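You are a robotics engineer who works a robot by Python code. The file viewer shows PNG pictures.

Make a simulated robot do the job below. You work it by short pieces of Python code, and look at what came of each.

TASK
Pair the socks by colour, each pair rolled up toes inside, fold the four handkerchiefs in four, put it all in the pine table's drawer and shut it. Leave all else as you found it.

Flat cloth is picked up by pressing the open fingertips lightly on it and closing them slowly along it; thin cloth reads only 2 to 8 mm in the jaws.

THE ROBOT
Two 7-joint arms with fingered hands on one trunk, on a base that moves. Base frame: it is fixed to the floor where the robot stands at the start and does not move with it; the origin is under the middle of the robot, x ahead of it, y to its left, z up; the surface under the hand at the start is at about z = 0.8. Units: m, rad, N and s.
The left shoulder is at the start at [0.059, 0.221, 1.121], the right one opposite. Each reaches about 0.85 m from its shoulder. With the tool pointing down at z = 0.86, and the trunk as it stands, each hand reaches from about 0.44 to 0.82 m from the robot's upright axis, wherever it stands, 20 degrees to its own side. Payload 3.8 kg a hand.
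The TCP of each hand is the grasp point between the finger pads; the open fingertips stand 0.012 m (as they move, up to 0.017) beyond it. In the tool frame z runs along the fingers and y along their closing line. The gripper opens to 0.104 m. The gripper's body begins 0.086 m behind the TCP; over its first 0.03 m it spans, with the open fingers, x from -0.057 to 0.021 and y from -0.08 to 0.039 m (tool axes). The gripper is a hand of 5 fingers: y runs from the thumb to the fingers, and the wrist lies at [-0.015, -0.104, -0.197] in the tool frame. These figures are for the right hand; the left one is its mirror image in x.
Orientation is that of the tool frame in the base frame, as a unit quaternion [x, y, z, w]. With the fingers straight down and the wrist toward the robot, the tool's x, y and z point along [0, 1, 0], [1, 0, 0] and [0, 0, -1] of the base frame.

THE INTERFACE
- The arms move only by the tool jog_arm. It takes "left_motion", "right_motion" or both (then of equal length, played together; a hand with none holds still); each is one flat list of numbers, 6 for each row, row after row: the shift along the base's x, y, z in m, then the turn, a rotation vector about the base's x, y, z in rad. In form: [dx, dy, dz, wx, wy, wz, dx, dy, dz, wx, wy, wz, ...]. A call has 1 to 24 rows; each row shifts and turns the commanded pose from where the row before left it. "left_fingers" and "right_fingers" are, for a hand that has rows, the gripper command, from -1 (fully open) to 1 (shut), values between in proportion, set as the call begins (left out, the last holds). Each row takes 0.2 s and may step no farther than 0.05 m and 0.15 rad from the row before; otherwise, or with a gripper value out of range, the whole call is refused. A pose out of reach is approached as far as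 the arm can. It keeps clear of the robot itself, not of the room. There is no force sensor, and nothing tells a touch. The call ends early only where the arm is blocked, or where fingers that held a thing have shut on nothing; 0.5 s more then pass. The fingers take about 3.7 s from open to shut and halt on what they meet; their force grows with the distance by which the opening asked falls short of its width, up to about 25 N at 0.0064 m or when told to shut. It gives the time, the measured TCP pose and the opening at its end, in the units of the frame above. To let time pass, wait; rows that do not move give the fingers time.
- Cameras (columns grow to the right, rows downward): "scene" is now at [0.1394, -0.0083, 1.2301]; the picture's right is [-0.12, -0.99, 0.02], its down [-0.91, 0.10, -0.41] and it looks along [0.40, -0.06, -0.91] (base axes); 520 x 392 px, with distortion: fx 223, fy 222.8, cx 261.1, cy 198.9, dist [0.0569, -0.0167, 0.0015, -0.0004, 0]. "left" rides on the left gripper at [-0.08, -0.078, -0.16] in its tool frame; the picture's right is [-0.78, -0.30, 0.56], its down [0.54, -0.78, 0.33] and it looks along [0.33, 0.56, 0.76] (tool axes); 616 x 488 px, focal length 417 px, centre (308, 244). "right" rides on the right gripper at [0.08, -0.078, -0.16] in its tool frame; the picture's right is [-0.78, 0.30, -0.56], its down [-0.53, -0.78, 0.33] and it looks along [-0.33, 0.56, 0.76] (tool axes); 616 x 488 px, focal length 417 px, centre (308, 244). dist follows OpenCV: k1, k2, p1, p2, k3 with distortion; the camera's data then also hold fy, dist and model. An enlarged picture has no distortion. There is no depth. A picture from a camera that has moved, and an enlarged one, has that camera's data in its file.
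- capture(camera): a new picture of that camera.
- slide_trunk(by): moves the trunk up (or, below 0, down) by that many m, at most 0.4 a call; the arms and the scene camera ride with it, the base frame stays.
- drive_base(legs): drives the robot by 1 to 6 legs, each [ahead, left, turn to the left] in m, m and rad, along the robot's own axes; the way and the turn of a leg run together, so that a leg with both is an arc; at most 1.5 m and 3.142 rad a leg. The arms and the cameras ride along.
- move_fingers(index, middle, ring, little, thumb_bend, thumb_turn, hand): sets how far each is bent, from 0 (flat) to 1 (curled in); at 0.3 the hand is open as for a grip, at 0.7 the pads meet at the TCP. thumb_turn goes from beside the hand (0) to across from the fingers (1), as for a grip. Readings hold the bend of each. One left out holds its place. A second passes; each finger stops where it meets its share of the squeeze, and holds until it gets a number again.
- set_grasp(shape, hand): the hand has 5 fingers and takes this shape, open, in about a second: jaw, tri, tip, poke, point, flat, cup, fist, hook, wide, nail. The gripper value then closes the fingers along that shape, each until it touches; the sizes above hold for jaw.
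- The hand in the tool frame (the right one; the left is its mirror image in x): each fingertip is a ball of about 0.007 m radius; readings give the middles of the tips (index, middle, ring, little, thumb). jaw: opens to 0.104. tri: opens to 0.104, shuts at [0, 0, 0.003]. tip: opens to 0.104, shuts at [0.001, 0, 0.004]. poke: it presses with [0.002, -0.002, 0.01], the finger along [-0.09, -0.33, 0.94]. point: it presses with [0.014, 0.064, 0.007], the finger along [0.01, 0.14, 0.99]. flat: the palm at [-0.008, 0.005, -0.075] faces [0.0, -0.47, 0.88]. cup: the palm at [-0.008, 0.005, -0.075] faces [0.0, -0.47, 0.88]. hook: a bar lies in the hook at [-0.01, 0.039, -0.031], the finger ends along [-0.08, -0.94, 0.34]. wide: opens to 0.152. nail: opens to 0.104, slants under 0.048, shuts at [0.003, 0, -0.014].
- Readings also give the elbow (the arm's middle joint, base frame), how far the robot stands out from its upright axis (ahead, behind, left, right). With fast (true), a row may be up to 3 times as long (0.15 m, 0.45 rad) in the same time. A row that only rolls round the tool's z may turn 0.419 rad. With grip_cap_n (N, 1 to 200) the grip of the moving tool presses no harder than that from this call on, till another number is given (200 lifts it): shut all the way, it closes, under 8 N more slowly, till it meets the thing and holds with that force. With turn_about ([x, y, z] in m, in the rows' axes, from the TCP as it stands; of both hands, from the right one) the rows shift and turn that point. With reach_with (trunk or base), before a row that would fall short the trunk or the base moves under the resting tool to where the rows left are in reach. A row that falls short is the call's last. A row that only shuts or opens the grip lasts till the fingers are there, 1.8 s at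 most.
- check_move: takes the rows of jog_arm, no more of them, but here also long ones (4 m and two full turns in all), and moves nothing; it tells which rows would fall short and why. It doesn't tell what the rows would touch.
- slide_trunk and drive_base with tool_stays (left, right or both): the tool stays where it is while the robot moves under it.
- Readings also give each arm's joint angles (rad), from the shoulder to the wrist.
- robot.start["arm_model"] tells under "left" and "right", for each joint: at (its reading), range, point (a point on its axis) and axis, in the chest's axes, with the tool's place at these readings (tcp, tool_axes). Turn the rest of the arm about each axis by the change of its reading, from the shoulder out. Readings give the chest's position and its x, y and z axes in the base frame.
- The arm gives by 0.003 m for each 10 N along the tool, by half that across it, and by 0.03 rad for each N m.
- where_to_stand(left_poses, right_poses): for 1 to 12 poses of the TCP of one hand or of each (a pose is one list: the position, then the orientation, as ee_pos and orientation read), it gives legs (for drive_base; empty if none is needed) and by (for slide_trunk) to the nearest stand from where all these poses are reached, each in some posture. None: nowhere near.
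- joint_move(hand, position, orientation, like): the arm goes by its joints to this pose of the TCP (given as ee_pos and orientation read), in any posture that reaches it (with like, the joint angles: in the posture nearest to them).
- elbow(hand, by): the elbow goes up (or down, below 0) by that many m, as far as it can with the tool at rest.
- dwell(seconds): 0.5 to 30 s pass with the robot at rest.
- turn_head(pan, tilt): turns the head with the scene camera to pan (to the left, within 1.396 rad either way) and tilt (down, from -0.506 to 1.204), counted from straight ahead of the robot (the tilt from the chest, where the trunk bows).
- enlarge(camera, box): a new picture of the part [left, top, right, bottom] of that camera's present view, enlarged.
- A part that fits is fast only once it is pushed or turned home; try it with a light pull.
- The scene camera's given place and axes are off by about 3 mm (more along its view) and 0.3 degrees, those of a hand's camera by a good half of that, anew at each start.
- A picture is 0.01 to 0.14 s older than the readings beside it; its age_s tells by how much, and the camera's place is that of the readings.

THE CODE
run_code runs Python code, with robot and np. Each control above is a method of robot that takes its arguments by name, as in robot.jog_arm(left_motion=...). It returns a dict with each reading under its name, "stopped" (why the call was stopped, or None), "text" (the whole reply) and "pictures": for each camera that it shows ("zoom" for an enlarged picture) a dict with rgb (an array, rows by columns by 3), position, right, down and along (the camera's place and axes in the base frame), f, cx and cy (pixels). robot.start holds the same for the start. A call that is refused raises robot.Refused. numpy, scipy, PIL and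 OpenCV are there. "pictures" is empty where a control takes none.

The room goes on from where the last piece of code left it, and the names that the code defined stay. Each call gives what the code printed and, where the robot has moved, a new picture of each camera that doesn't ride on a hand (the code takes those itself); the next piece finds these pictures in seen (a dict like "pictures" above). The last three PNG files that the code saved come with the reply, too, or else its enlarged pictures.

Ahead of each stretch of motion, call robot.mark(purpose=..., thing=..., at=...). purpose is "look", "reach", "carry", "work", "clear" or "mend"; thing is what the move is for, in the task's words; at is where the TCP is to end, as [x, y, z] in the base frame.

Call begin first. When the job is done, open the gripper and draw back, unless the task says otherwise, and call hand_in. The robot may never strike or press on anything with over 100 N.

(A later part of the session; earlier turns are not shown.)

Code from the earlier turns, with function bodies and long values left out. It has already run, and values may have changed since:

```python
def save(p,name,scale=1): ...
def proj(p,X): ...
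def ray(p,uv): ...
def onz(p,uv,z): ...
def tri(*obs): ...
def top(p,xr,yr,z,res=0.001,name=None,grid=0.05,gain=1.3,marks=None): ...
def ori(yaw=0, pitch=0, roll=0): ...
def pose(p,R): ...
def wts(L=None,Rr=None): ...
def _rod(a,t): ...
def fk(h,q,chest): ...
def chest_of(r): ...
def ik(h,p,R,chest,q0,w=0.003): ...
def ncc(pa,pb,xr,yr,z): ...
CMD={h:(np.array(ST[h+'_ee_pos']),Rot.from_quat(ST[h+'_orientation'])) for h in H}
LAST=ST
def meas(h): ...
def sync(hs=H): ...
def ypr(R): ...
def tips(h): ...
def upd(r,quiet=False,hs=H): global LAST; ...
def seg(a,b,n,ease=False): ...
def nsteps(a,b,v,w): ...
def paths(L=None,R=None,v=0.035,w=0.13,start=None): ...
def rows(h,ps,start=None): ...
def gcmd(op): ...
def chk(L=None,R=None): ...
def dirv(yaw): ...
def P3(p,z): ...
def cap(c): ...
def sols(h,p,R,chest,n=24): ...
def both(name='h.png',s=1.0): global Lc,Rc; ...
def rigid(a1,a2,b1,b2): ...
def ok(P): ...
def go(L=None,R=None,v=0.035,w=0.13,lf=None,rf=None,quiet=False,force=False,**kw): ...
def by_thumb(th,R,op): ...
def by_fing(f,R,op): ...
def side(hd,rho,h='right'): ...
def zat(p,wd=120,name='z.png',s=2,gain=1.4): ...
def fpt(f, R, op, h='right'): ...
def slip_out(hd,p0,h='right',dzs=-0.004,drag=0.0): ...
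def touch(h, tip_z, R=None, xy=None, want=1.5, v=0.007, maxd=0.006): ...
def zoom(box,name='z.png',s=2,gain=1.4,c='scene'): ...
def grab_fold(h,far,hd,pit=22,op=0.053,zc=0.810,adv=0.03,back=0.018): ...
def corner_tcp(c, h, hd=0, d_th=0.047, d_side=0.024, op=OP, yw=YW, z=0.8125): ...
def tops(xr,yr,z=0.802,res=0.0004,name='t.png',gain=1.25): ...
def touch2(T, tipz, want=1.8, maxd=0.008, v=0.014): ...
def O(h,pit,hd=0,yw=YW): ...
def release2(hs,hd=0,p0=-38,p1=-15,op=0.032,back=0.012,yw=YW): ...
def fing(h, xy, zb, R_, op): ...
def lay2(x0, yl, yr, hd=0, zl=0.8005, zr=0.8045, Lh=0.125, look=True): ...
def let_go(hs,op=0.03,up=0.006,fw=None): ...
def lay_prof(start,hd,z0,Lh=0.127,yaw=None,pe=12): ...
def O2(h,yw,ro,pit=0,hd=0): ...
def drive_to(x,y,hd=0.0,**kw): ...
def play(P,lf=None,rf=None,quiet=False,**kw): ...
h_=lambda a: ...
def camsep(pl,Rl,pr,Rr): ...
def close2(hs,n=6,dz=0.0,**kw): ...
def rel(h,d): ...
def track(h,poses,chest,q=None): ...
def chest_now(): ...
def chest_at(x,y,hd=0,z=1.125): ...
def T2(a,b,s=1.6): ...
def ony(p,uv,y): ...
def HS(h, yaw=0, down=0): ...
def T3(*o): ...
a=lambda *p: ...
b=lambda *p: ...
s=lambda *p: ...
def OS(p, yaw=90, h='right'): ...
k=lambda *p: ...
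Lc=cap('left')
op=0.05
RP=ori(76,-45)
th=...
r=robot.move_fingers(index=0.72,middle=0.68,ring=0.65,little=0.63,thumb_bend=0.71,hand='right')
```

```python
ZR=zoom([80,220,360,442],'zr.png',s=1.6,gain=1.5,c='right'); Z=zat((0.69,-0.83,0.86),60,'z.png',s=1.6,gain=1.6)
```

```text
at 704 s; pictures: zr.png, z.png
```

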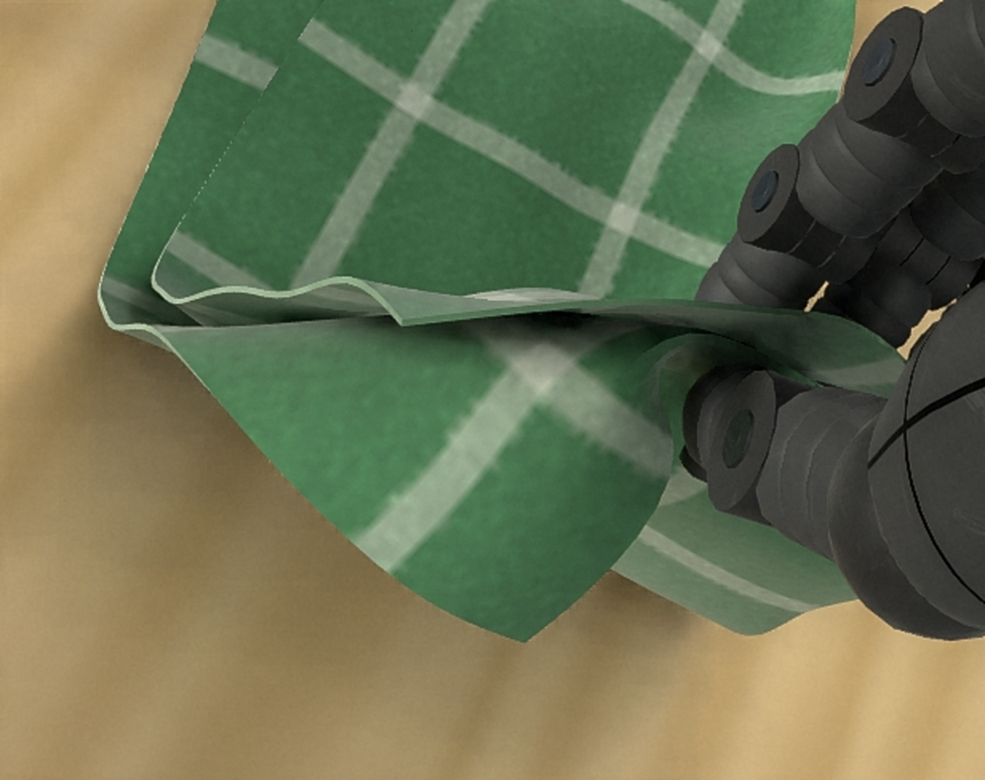

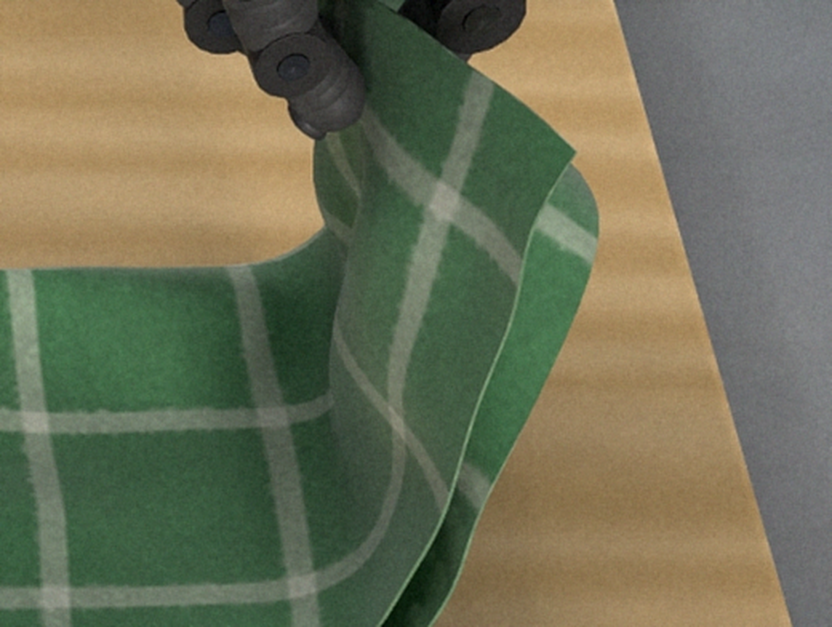

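```python
go(R=[((0.706,-0.80,0.898),ori(55,3))],v=0.02,w=0.15)
Z=zat((0.71,-0.80,0.84),100,'z.png',s=1.6); ZR=zoom([60,200,400,470],'zr.png',s=1.4,gain=1.5,c='right')
```

```text
R [ 0.7068 -0.7989  0.8983] ypr [55.3  3.  -0.1] err mm [0.8 1.1 0.3] op 0.0006 tipz [0.888  0.8873 0.8899 0.9024 0.8887]
t 706.3 base [0.1074, -0.7336, -0.004] chest [0.1276, -0.7309, 1.1261]
at 707 s; pictures: scene, z.png, zr.png
```

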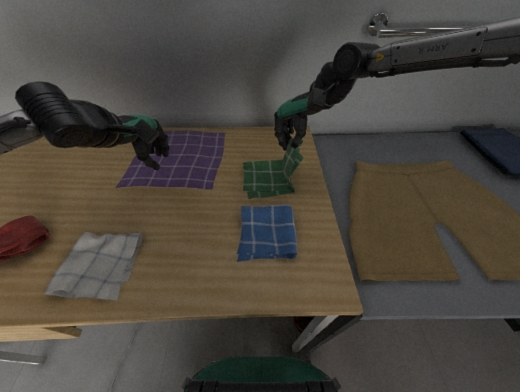

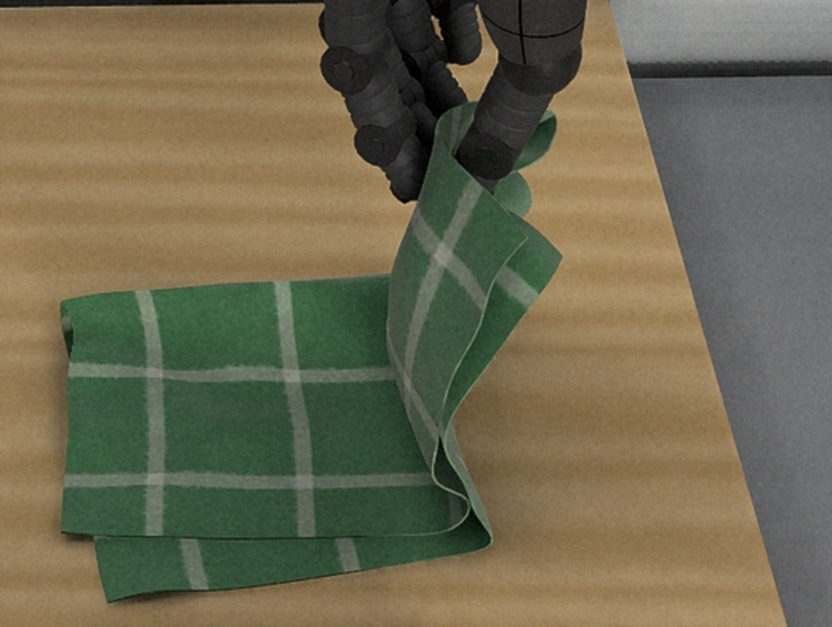

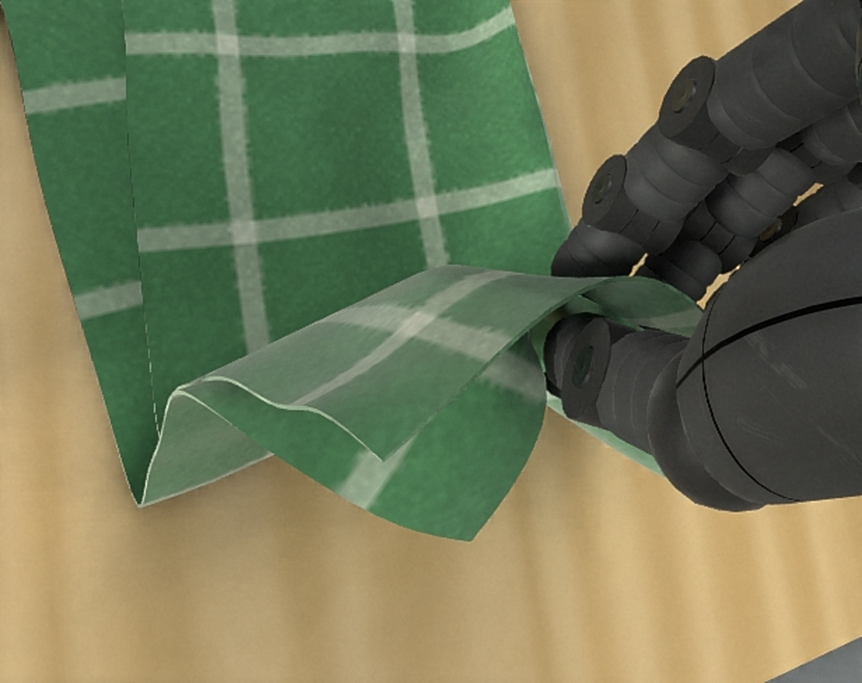

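```python
go(R=[((0.703,-0.765,0.884),OS(20,68)),((0.700,-0.728,0.856),OS(35,74)),((0.697,-0.703,0.832),OS(45,78))],v=0.02,w=0.13)
Z=zat((0.70,-0.75,0.82),100,'z.png',s=1.6); both('h.png')
```

```text
R [ 0.6973 -0.7023  0.832 ] ypr [ 73.5  43.7 -11.8] err mm [0.3 0.7 0. ] op 0.0006 tipz [0.8187 0.8173 0.8187 0.8268 0.829 ]
t 708.8 base [0.1074, -0.7336, -0.004] chest [0.1282, -0.7317, 1.1252]
at 709 s; pictures: scene, z.png, h.png
```

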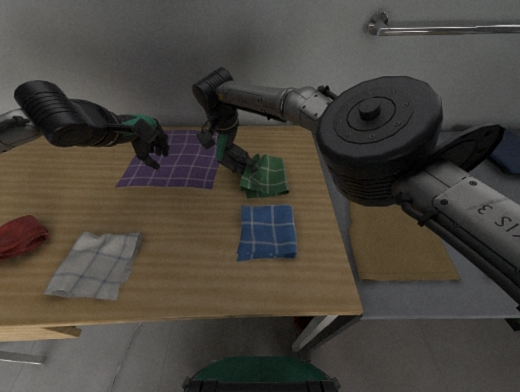

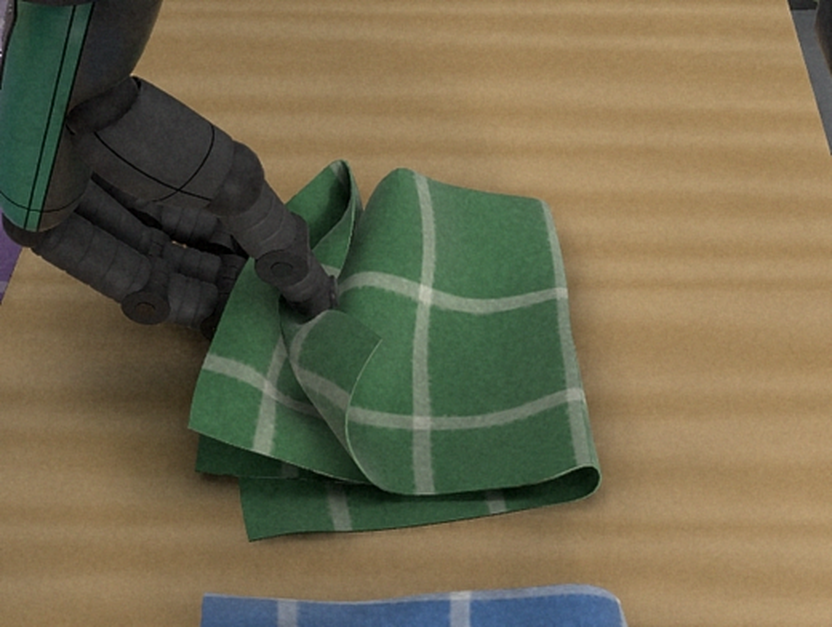

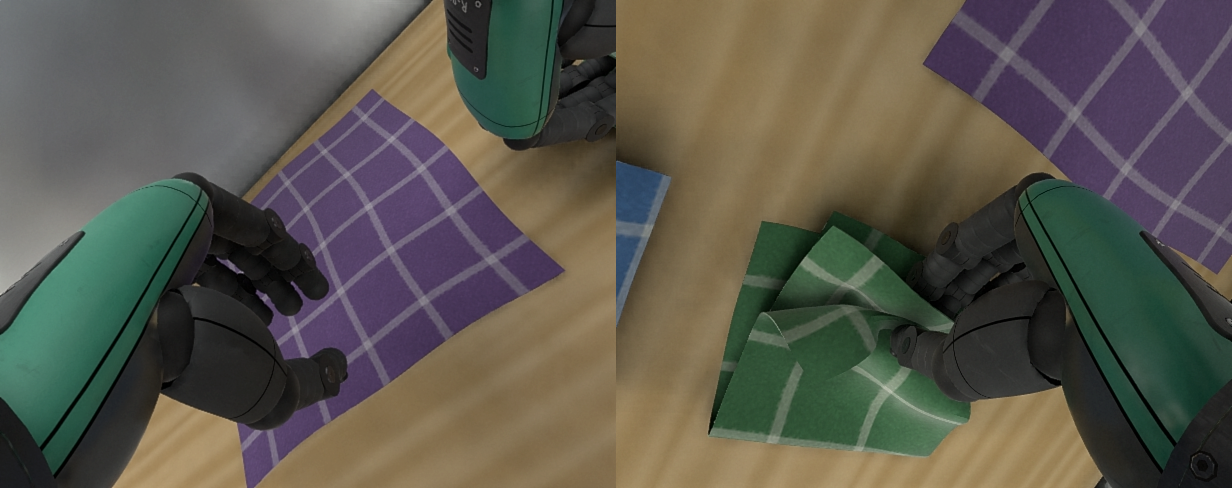

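```python
robot.mark(purpose='clear',thing='green handkerchief',at=[0.695,-0.67,0.85])
R40=CMD['right'][1]; f0=tips('right')[:2].mean(0)
ps=[(fpt(f0+[0,dy,dz],R40,o),R40) for dy,dz,o in [(0,0.0,0.001),(0.002,0.0,0.006),(0.007,0.0,0.012),(0.014,0.001,0.017),(0.024,0.003,0.022),(0.032,0.008,0.024)]]
print(ok({'right':ps}))
play({'right':ps},rf=gcmd(0.024))
Z=zat((0.70,-0.75,0.82),100,'z.png',s=1.6); both('h.png'); print(np.round(tips('right'),4))
```

```text
CHECK: right hand would fall short: row 6 (row 6: joint 2 at its end (1 is at the shoulder); short by 0.009 m and 0.0 rad; the last pose is in reach with the trunk moved by -0.05 m; with reach_with the robot looks for a place from which the rows are in reach)
False
R [ 0.6953 -0.6842  0.8436] ypr [ 73.3  43.4 -12. ] err mm [-0.3 -6.7 -5. ] op 0.0238 tipz [0.8198 0.8227 0.8278 0.8375 0.8482]
t 710.5 base [0.1074, -0.7336, -0.004] chest [0.1282, -0.7312, 1.1259]
[[ 0.6927 -0.6723  0.8268]
 [ 0.7101 -0.6758  0.8297]
 [ 0.726  -0.6737  0.8348]
 [ 0.7419 -0.6675  0.8445]
 [ 0.6916 -0.6999  0.8552]]
at 710 s; pictures: scene, z.png, h.png
```

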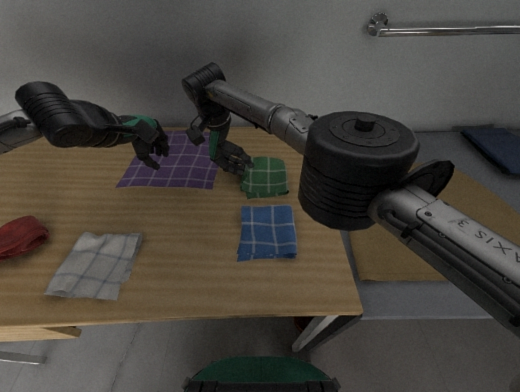

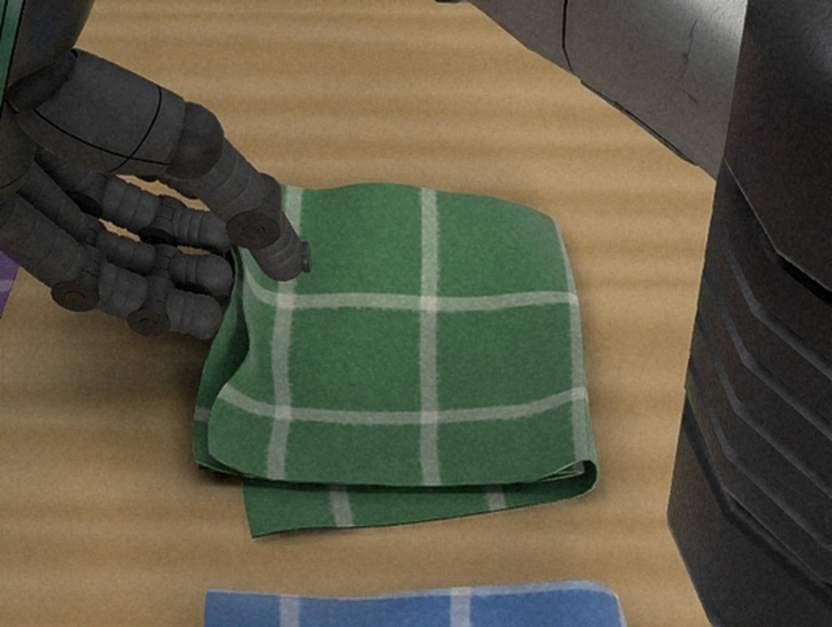

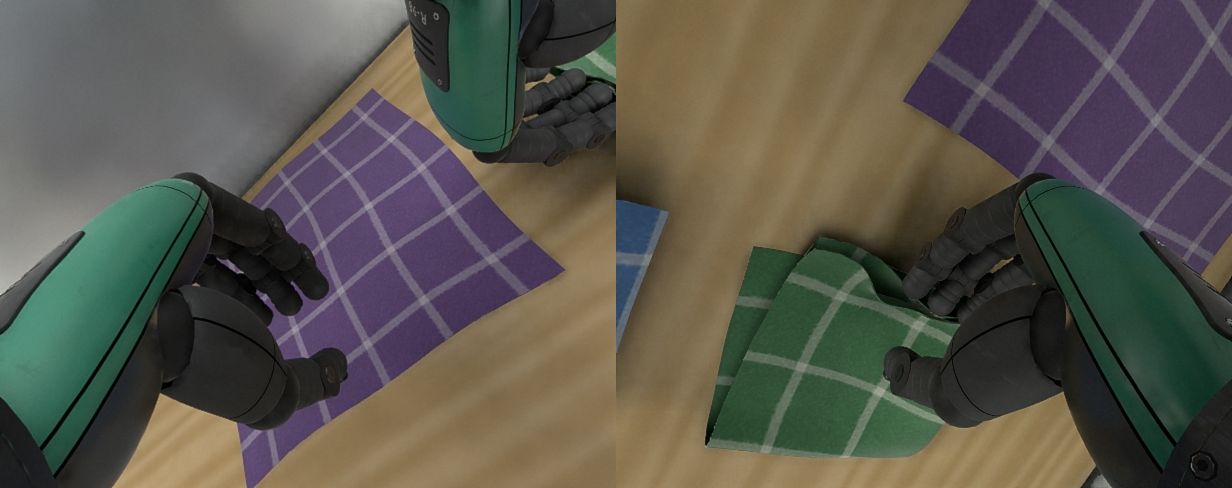

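```python
sync(); f0=tips('right')[:2].mean(0)
W=[(fpt(f0+[-0.002,0.012,0.003],OS(36,78),0.024),OS(36,78)),(fpt(f0+[-0.006,0.024,0.022],OS(24,74),0.024),OS(24,74)),((0.675,-0.68,0.89),ori(55,10))]
go(R=W,v=0.016,w=0.12)
Z=zat((0.70,-0.75,0.82),100,'z.png',s=1.6); both('h.png')
```

```text
R [ 0.6754 -0.6798  0.8908] ypr [55.1  9.9  0.1] err mm [0.4 0.2 0.8] op 0.0238 tipz [0.877  0.8766 0.8812 0.8921 0.8844]
t 712.5 base [0.1075, -0.7336, -0.004] chest [0.1281, -0.7313, 1.1251]
at 713 s; pictures: scene, z.png, h.png
```

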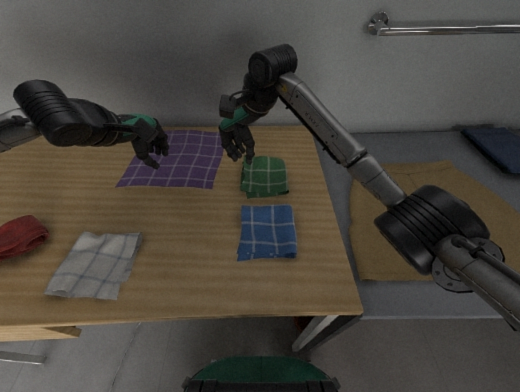

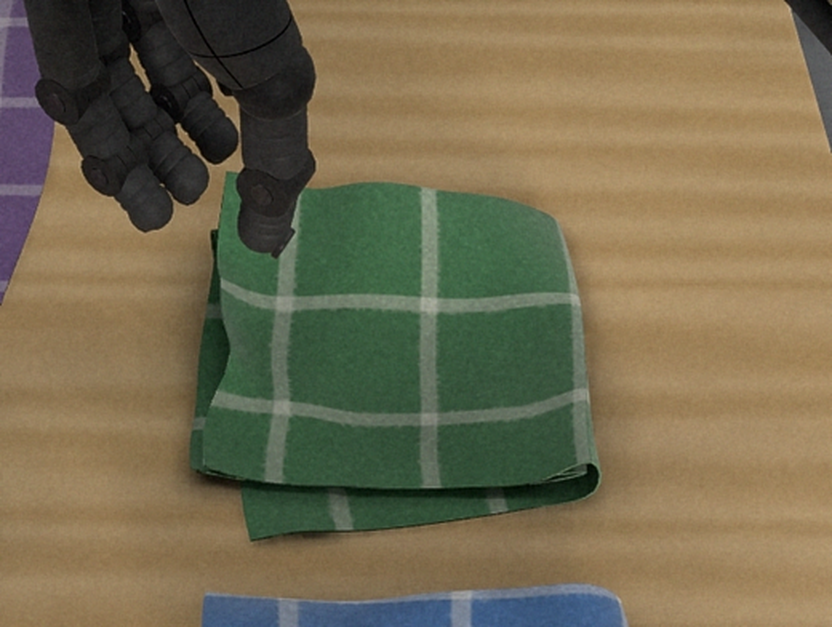

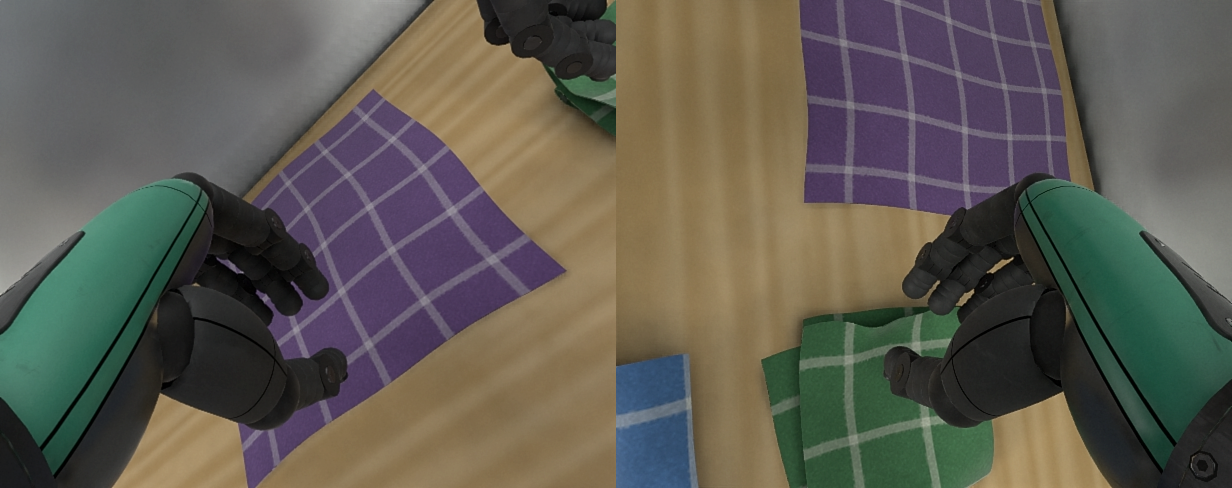

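```python
robot.mark(purpose='reach',thing='purple handkerchief',at=[0.77,-0.582,0.85])
drive_to(0.107,-0.615,0)
RL=O('left',-1.5,-2,yw=6); RR=O('right',-1.5,-2,yw=6)
go(L=[((0.765,-0.378,0.85),RL)],R=[((0.76,-0.585,0.855),RR)],v=0.03,w=0.14,lf=gcmd(0.036),rf=gcmd(0.036))
both('h.png'); tops((0.64,0.93),((-0.52,-0.32),(-0.64,-0.44)),0.802,0.0004)
```

```text
L [ 0.6601 -0.3803  0.8995] ypr [-10.   -8.1   1.3] err mm [0. 0. 0.] op 0.0229 tipz [0.8915 0.8908 0.8956 0.9085 0.8869]
R [ 0.6753 -0.5599  0.8903] ypr [55.  10.2  0. ] err mm [0. 0. 0.] op 0.0238 tipz [0.8764 0.876  0.8807 0.8915 0.884 ]
t 714.2 base [0.107, -0.6113, -0.007] chest [0.1282, -0.6104, 1.125]
CHECK: right hand would fall short: row 3, 4, 5, 6, 7 (row 3: joint 5, 7 at its end (1 is at the shoulder); short by 0.008 m and 0.105 rad; another posture of the arm reaches the last pose; with reach_with the robot looks for a place from which the rows are in reach)
Traceback (most recent call last):
  File "code261", line 4, in <module>
    go(L=[((0.765,-0.378,0.85),RL)],R=[((0.76,-0.585,0.855),RR)],v=0.03,w=0.14,lf=gcmd(0.036),rf=gcmd(0.036))
    ~~^^^^^^^^^^^^^^^^^^^^^^^^^^^^^^^^^^^^^^^^^^^^^^^^^^^^^^^^^^^^^^^^^^^^^^^^^^^^^^^^^^^^^^^^^^^^^^^^^^^^^^^
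  File "code16", line 12, in go
    if not force and not ok(P): raise RuntimeError('out of reach')
                                ^^^^^^^^^^^^^^^^^^^^^^^^^^^^^^^^^^
RuntimeError: out of reach
at 714 s; pictures: scene
```

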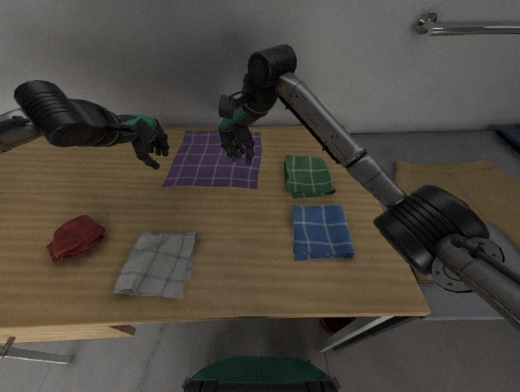

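```python
print(LAST['right_joint angles'],LAST['left_joint angles'],LAST['right_elbow'],LAST['left_elbow'])
ch=chest_now()
for q0 in ([0.995,0.504,-0.604,1.599,0.696,-1.482,0.33],[1.8,0.6,-1.7,1.2,-1.0,1.0,2.5],LAST['right_joint angles']):
    q,e=ik('right',np.array([0.76,-0.585,0.855]),RR,ch,np.array(q0,float)); print(np.round(q,2),round(e,4),np.round(fk('right',q,ch)[2][3],3))
```

```text
[1.18, 0.063, -0.766, 1.326, -2.33, 1.559, 3.009] [1.29, 1.22, -1.18, 2.072, 0.871, -1.018, 0.792] [0.424, -0.8329, 0.9791] [0.289, -0.127, 1.0731]
[ 1.14  0.04 -0.85  1.24  0.29 -1.38  0.71] 0.0001 [ 0.418 -0.825  0.968]
[ 2.07  0.13 -2.54  1.17 -0.25  0.2   2.97] 0.0958 [ 0.45  -0.854  1.19 ]
[ 0.92 -0.17 -0.17  1.21 -2.83  1.27  2.97] 0.0949 [ 0.382 -0.779  0.927]
at 714 s; pictures: none, as the robot has not moved
```

```python
qa=np.array(LAST['right_joint angles']); pe=np.array([0.74,-0.595,0.895])
qb,e=ik('right',pe,RR,ch,np.array([1.14,0.04,-0.85,1.24,0.29,-1.38,0.71])); print(np.round(qb,2),e)
for s_ in np.linspace(0,1,11):
    Pp,Q,pts=fk('right',qa+(qb-qa)*s_,ch)
    print(round(s_,1),np.round(Pp,3),'cam',np.round(Pp+Q@[0.08,-0.078,-0.16],3),'wrist',np.round(pts[5],3))
print('left cam',np.round(CMD['left'][0]+CMD['left'][1].apply([-0.08,-0.078,-0.16]),3))
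```

```text
[ 1.15  0.09 -0.82  1.4   0.31 -1.51  0.71] 1.2747956781341892e-05
0.0 [ 0.676 -0.56   0.891] cam [ 0.582 -0.554  1.062] wrist [ 0.649 -0.625  1.104]
0.1 [ 0.677 -0.487  0.928] cam [ 0.568 -0.56   1.073] wrist [ 0.647 -0.624  1.102]
0.2 [ 0.679 -0.432  0.99 ] cam [ 0.563 -0.56   1.081] wrist [ 0.645 -0.623  1.101]
0.3 [ 0.692 -0.407  1.061] cam [ 0.565 -0.553  1.09 ] wrist [ 0.644 -0.622  1.1  ]
0.4 [ 0.722 -0.414  1.124] cam [ 0.574 -0.541  1.105] wrist [ 0.642 -0.622  1.098]
0.5 [ 0.765 -0.446  1.16 ] cam [ 0.593 -0.53   1.122] wrist [ 0.64  -0.621  1.097]
0.6 [ 0.81  -0.49   1.155] cam [ 0.619 -0.524  1.134] wrist [ 0.639 -0.62   1.095]
0.7 [ 0.842 -0.532  1.109] cam [ 0.649 -0.522  1.132] wrist [ 0.637 -0.619  1.094]
0.8 [ 0.844 -0.563  1.036] cam [ 0.67  -0.522  1.114] wrist [ 0.635 -0.619  1.092]
0.9 [ 0.809 -0.582  0.957] cam [ 0.673 -0.521  1.083] wrist [ 0.633 -0.618  1.091]
1.0 [ 0.74  -0.595  0.895] cam [ 0.652 -0.52   1.053] wrist [ 0.632 -0.617  1.089]
left cam [ 0.548 -0.445  1.045]
at 714 s; pictures: none, as the robot has not moved
```

```python
go(L=[((0.72,-0.22,0.89),O('left',-4,0,yw=4))],v=0.045,quiet=True,lf=gcmd(0.036))
r=robot.joint_move(hand='right',position=[float(x) for x in pe],orientation=[float(x) for x in RR.as_quat()],like=[float(x) for x in qb]); upd(r,True); sync(); print(r['stopped'],LAST['right_joint angles'])
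go(L=[((0.765,-0.378,0.85),RL)],R=[((0.76,-0.585,0.855),RR)],v=0.035,w=0.14,lf=gcmd(0.036),rf=gcmd(0.036))
both('h.png'); tops((0.64,0.93),((-0.52,-0.32),(-0.64,-0.44)),0.802,0.0004)
```

```text
None [1.197, 0.124, -0.888, 1.389, 0.38, -1.496, 0.764]
L [ 0.7647 -0.3773  0.8512] ypr [-8.1 -1.2  0. ] err mm [-0.3  0.7  1.2] op 0.0345 tipz [0.8412 0.8407 0.8451 0.8571 0.8401]
R [ 0.7602 -0.5855  0.8548] ypr [ 4.  -1.4 -0.1] err mm [ 0.2 -0.5 -0.2] op 0.0348 tipz [0.8446 0.8437 0.8488 0.8606 0.8447]
t 722.0 base [0.1071, -0.6118, -0.007] chest [0.128, -0.612, 1.1244]
at 722 s; pictures: scene, h.png, t.png
```

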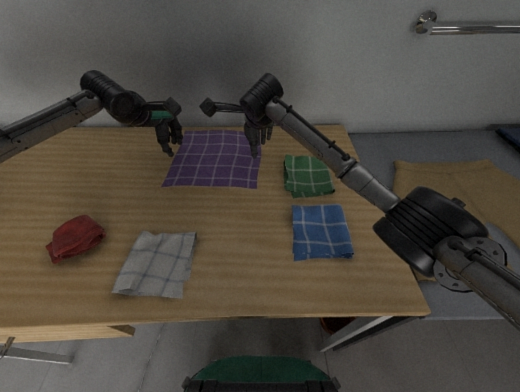

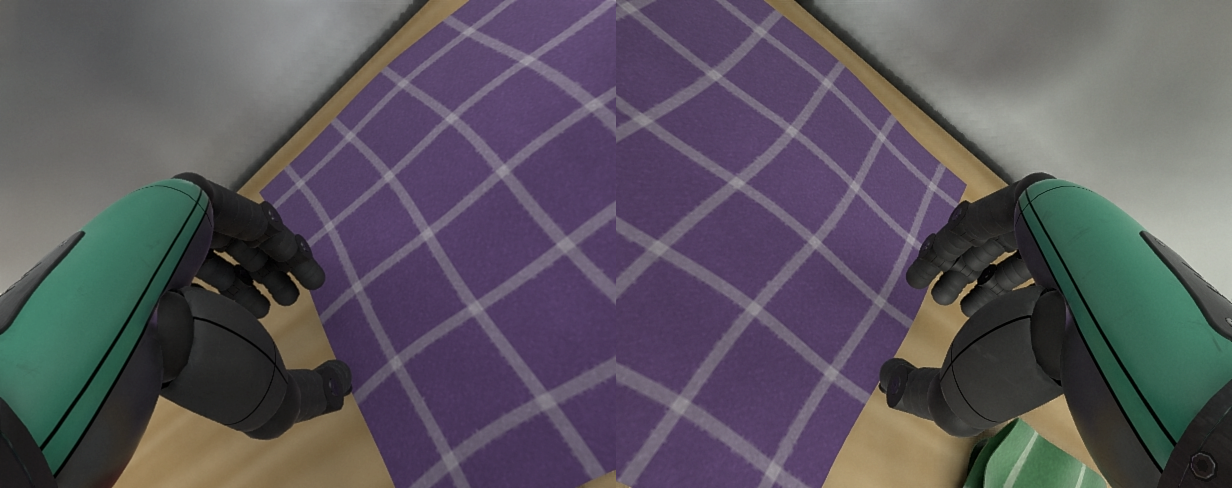

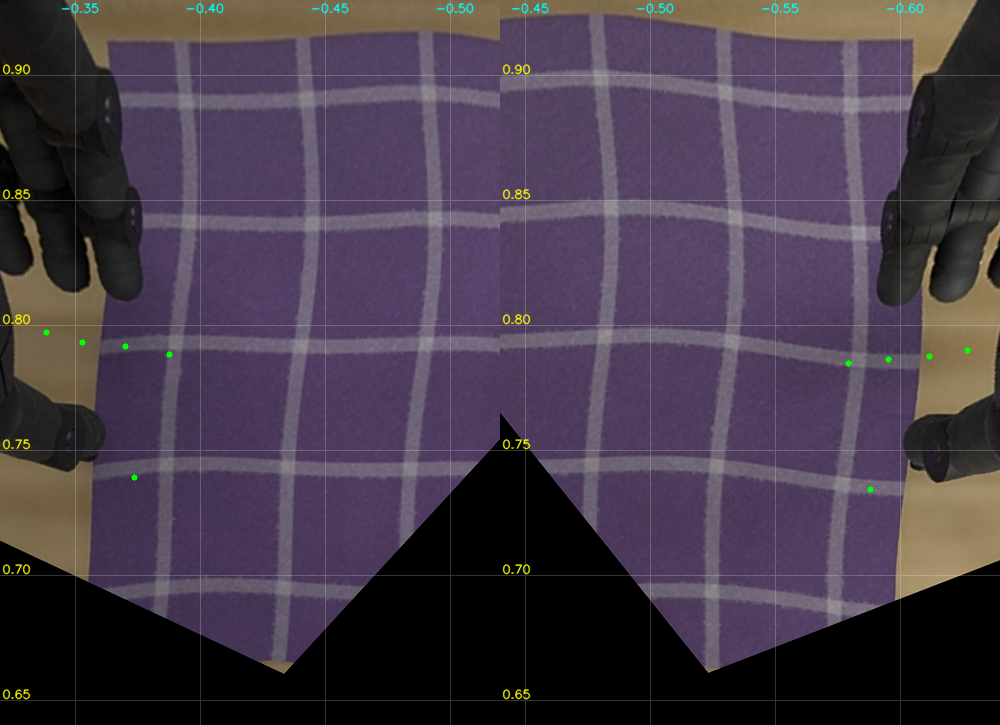

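```python
RL=O('left',-1.5,-2,yw=8); RR=O('right',-1.5,-2,yw=8)
print(camsep((0.778,-0.388,0.81),RL,(0.772,-0.580,0.815),RR))
touch2({'left':((0.778,-0.388),RL),'right':((0.772,-0.580),RR)},{'left':0.7995,'right':0.8035},want=1.8)
close2(['left','right'],8,quiet=True)
print(LAST['left_bend'],LAST['right_bend'])
both('h.png')
```

```text
0.055590344962834534
left give 1.7 cmd z 0.8108 tipz [0.8026 0.802  0.8064 0.8183 0.8013]
right give 3.5 cmd z 0.8145 tipz [0.8079 0.807  0.8121 0.8239 0.8073]
[0.71, 0.71, 0.72, 0.72, 0.7, 1.0] [0.71, 0.71, 0.72, 0.72, 0.68, 1.0]
at 727 s; pictures: scene, h.png
```

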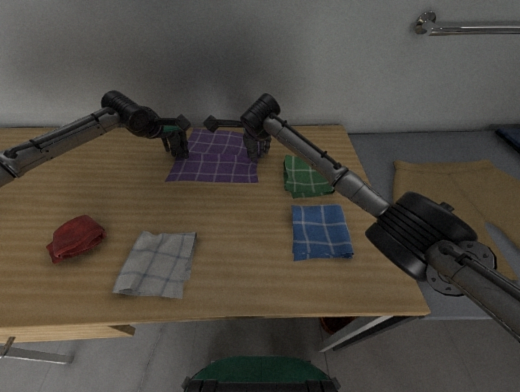

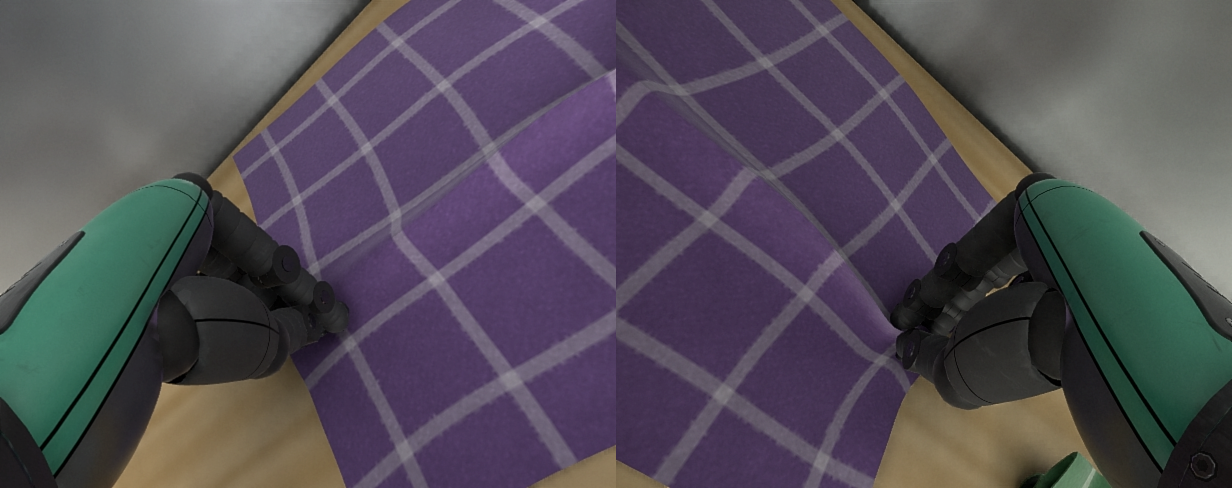

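```python
zoom([240,240,420,382],'zl.png',s=1.2,gain=2.0,c='left'); zoom([190,240,370,382],'zr.png',s=1.2,gain=2.0,c='right')
Z=zat((0.78,-0.48,0.81),120,'z.png',s=2,gain=1.8); print(np.round(tips('left'),4),np.round(tips('right'),4))
```

```text
[[ 0.7749 -0.3968  0.8092]
 [ 0.7805 -0.3756  0.8086]
 [ 0.7819 -0.36    0.8117]
 [ 0.7856 -0.3458  0.8252]
 [ 0.7801 -0.3871  0.8119]] [[ 0.7709 -0.5726  0.8154]
 [ 0.7728 -0.5897  0.813 ]
 [ 0.7739 -0.6065  0.8175]
 [ 0.7767 -0.6227  0.8305]
 [ 0.763  -0.5829  0.8161]]
at 730 s; pictures: zl.png, zr.png, z.png
```

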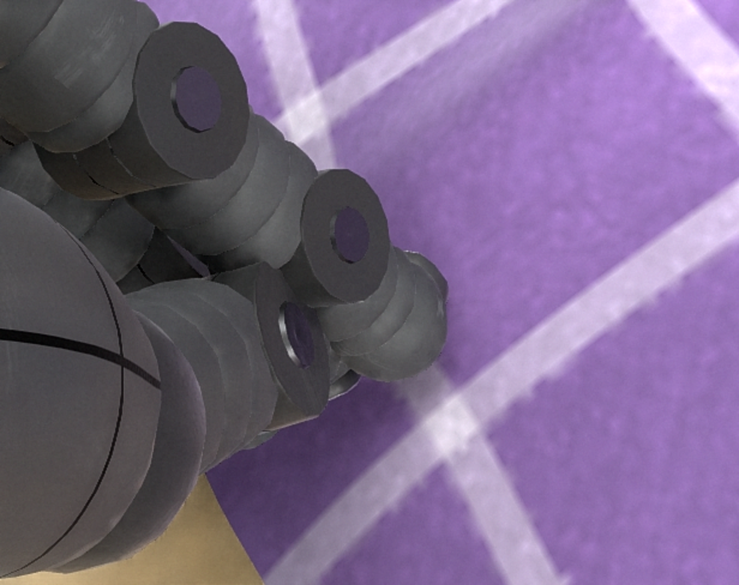

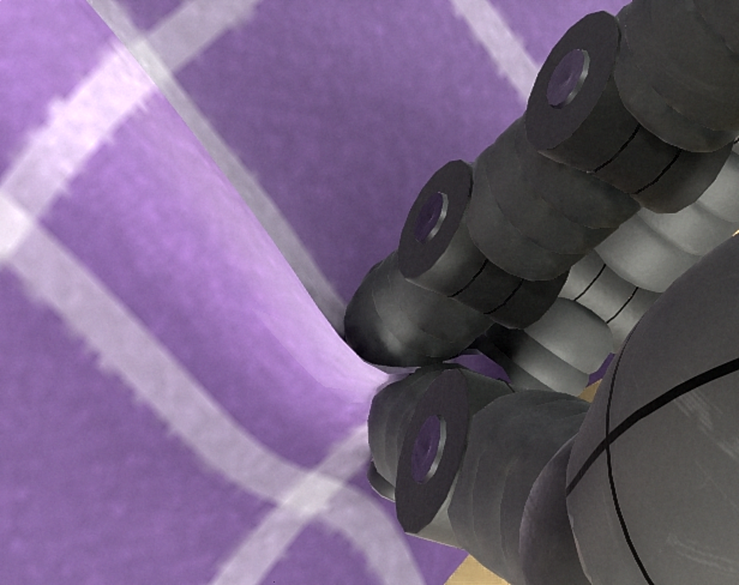

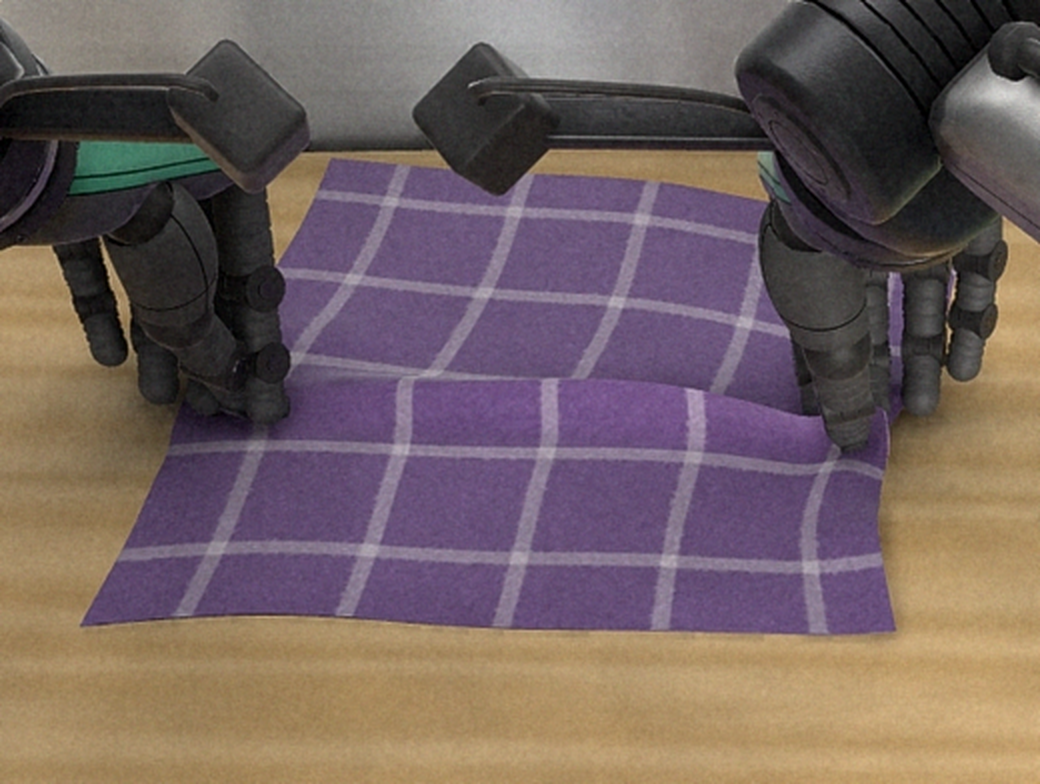

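```python
robot.mark(purpose='mend',thing='purple handkerchief',at=[0.785,-0.58,0.815])
P={h:[rel(h,[0,0,d]) for d in (0.0005,0.001,0.0015,0.002,0.0025,0.004,0.008,0.012)] for h in ('left','right')}
play(P,lf=gcmd(0.04),rf=gcmd(0.04),quiet=True)
both('h.png'); tops((0.64,0.95),((-0.52,-0.32),(-0.64,-0.44)),0.802,0.0004)
Z=zat((0.78,-0.48,0.81),120,'z.png',s=1.6,gain=1.6)
```

```text
at 733 s; pictures: scene, h.png, t.png, z.png
```

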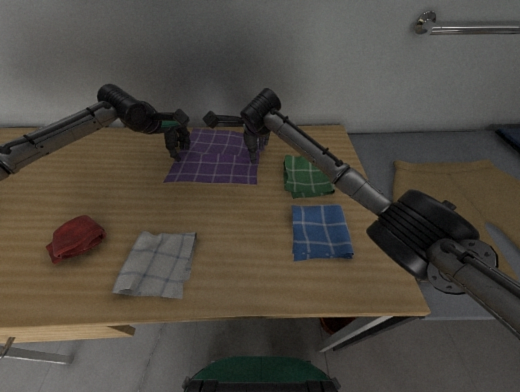

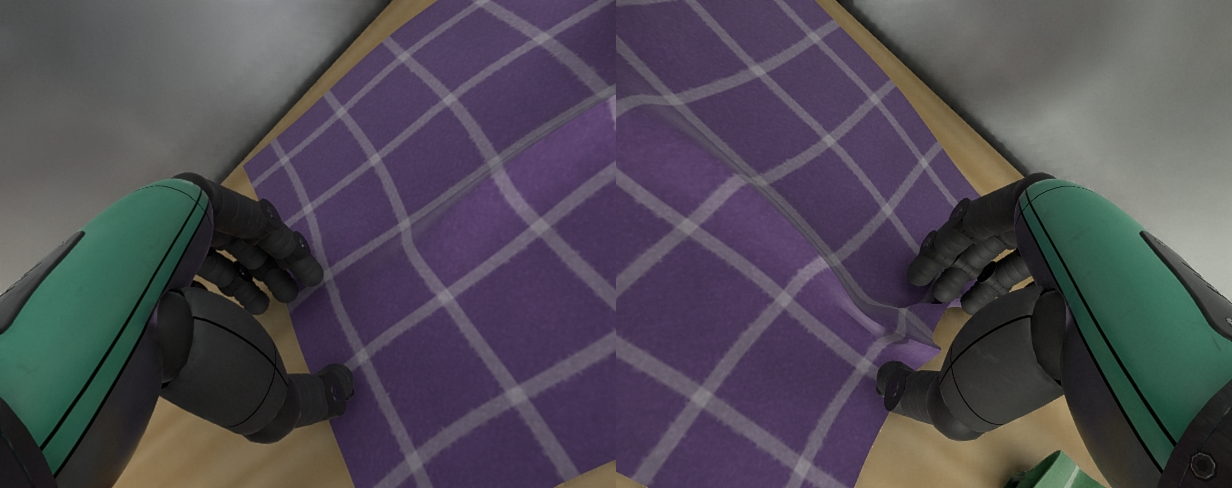

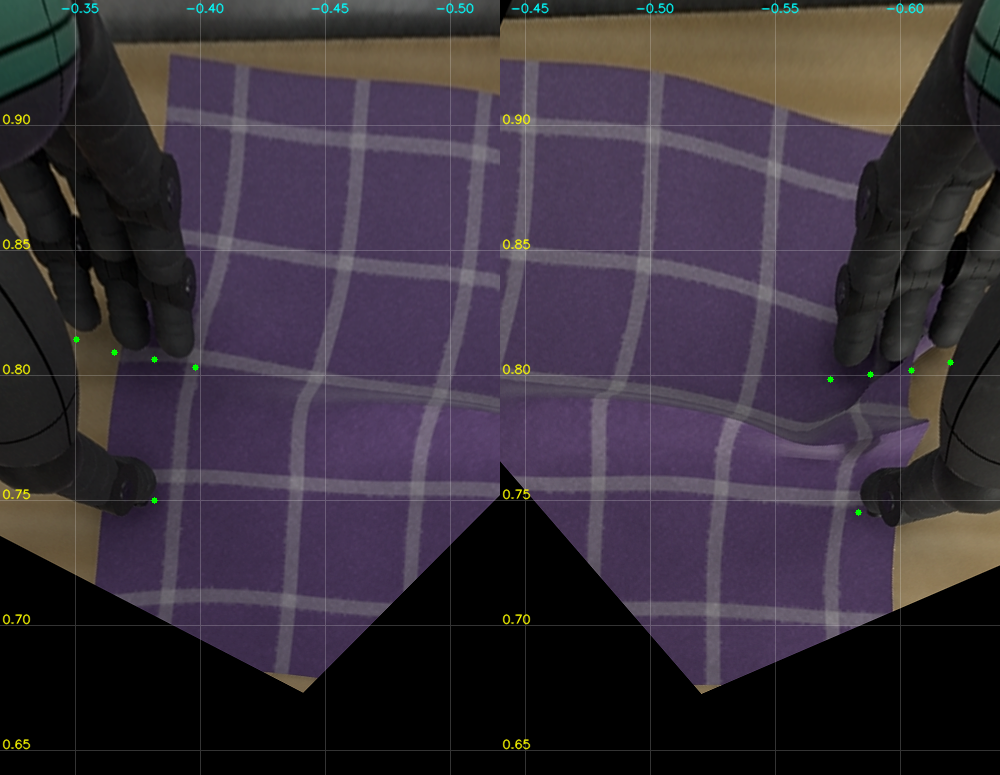

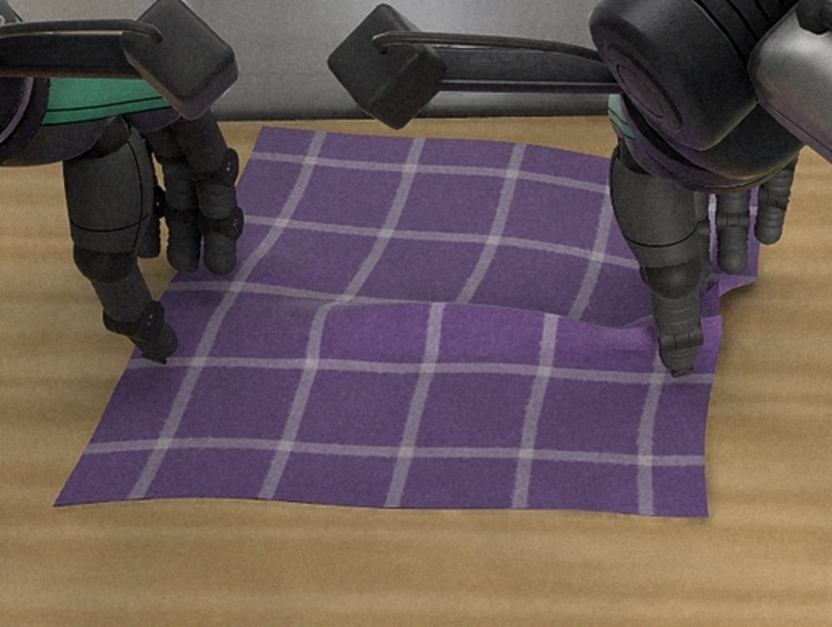

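```python
RL=O('left',0,-5,yw=11); RR=O('right',-0.5,-5,yw=11)
print(camsep((0.803,-0.398,0.81),RL,(0.788,-0.578,0.815),RR))
go(L=[((0.80,-0.393,0.842),RL)],R=[((0.788,-0.578,0.836),RR)],v=0.015,lf=gcmd(0.04),rf=gcmd(0.042),quiet=True)
touch2({'right':((0.788,-0.578),RR)},{'right':0.8045},want=1.8)
close2(['right'],9,quiet=True)
go(R=[rel('right',[0,0,0.022])],v=0.01)
print(LAST['right_bend'])
both('h.png'); Z=zat((0.78,-0.48,0.81),120,'z.png',s=1.8,gain=1.6)
```

```text
0.05349670562382517
right give 2.2 cmd z 0.8155 tipz [0.8069 0.8083 0.8104 0.8234 0.8073]
R [ 0.7881 -0.5786  0.8369] ypr [ 6.2 -0.7 -0.1] err mm [ 0.1 -0.6 -0.6] op 0.0 tipz [0.8261 0.8243 0.8297 0.8415 0.8259]
t 739.6 base [0.1071, -0.6118, -0.007] chest [0.1284, -0.6121, 1.1248]
[0.69, 0.7, 0.72, 0.72, 0.7, 1.0]
at 740 s; pictures: scene, h.png, z.png
```

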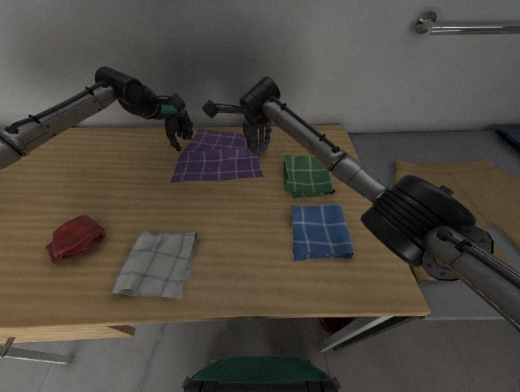

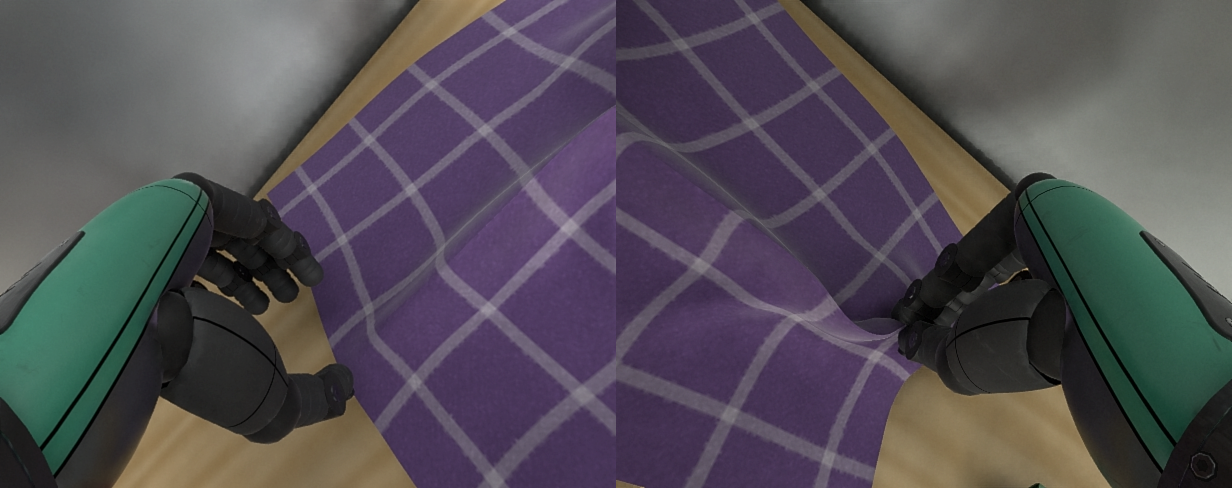

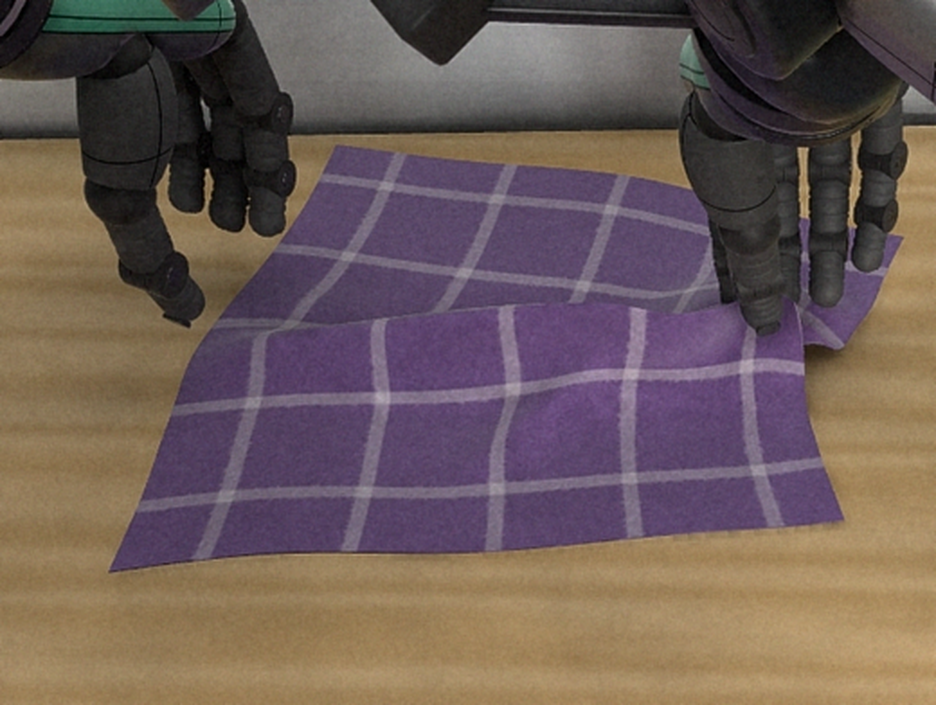

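```python
top(Lc,(0.68,0.92),(-0.52,-0.32),0.803,0.0003,'t.png',marks=[t[:2] for t in tips('left')])
ZR=zoom([170,250,370,408],'zr.png',s=1.3,gain=1.8,c='right')
```

```text
at 740 s; pictures: t.png, zr.png
```

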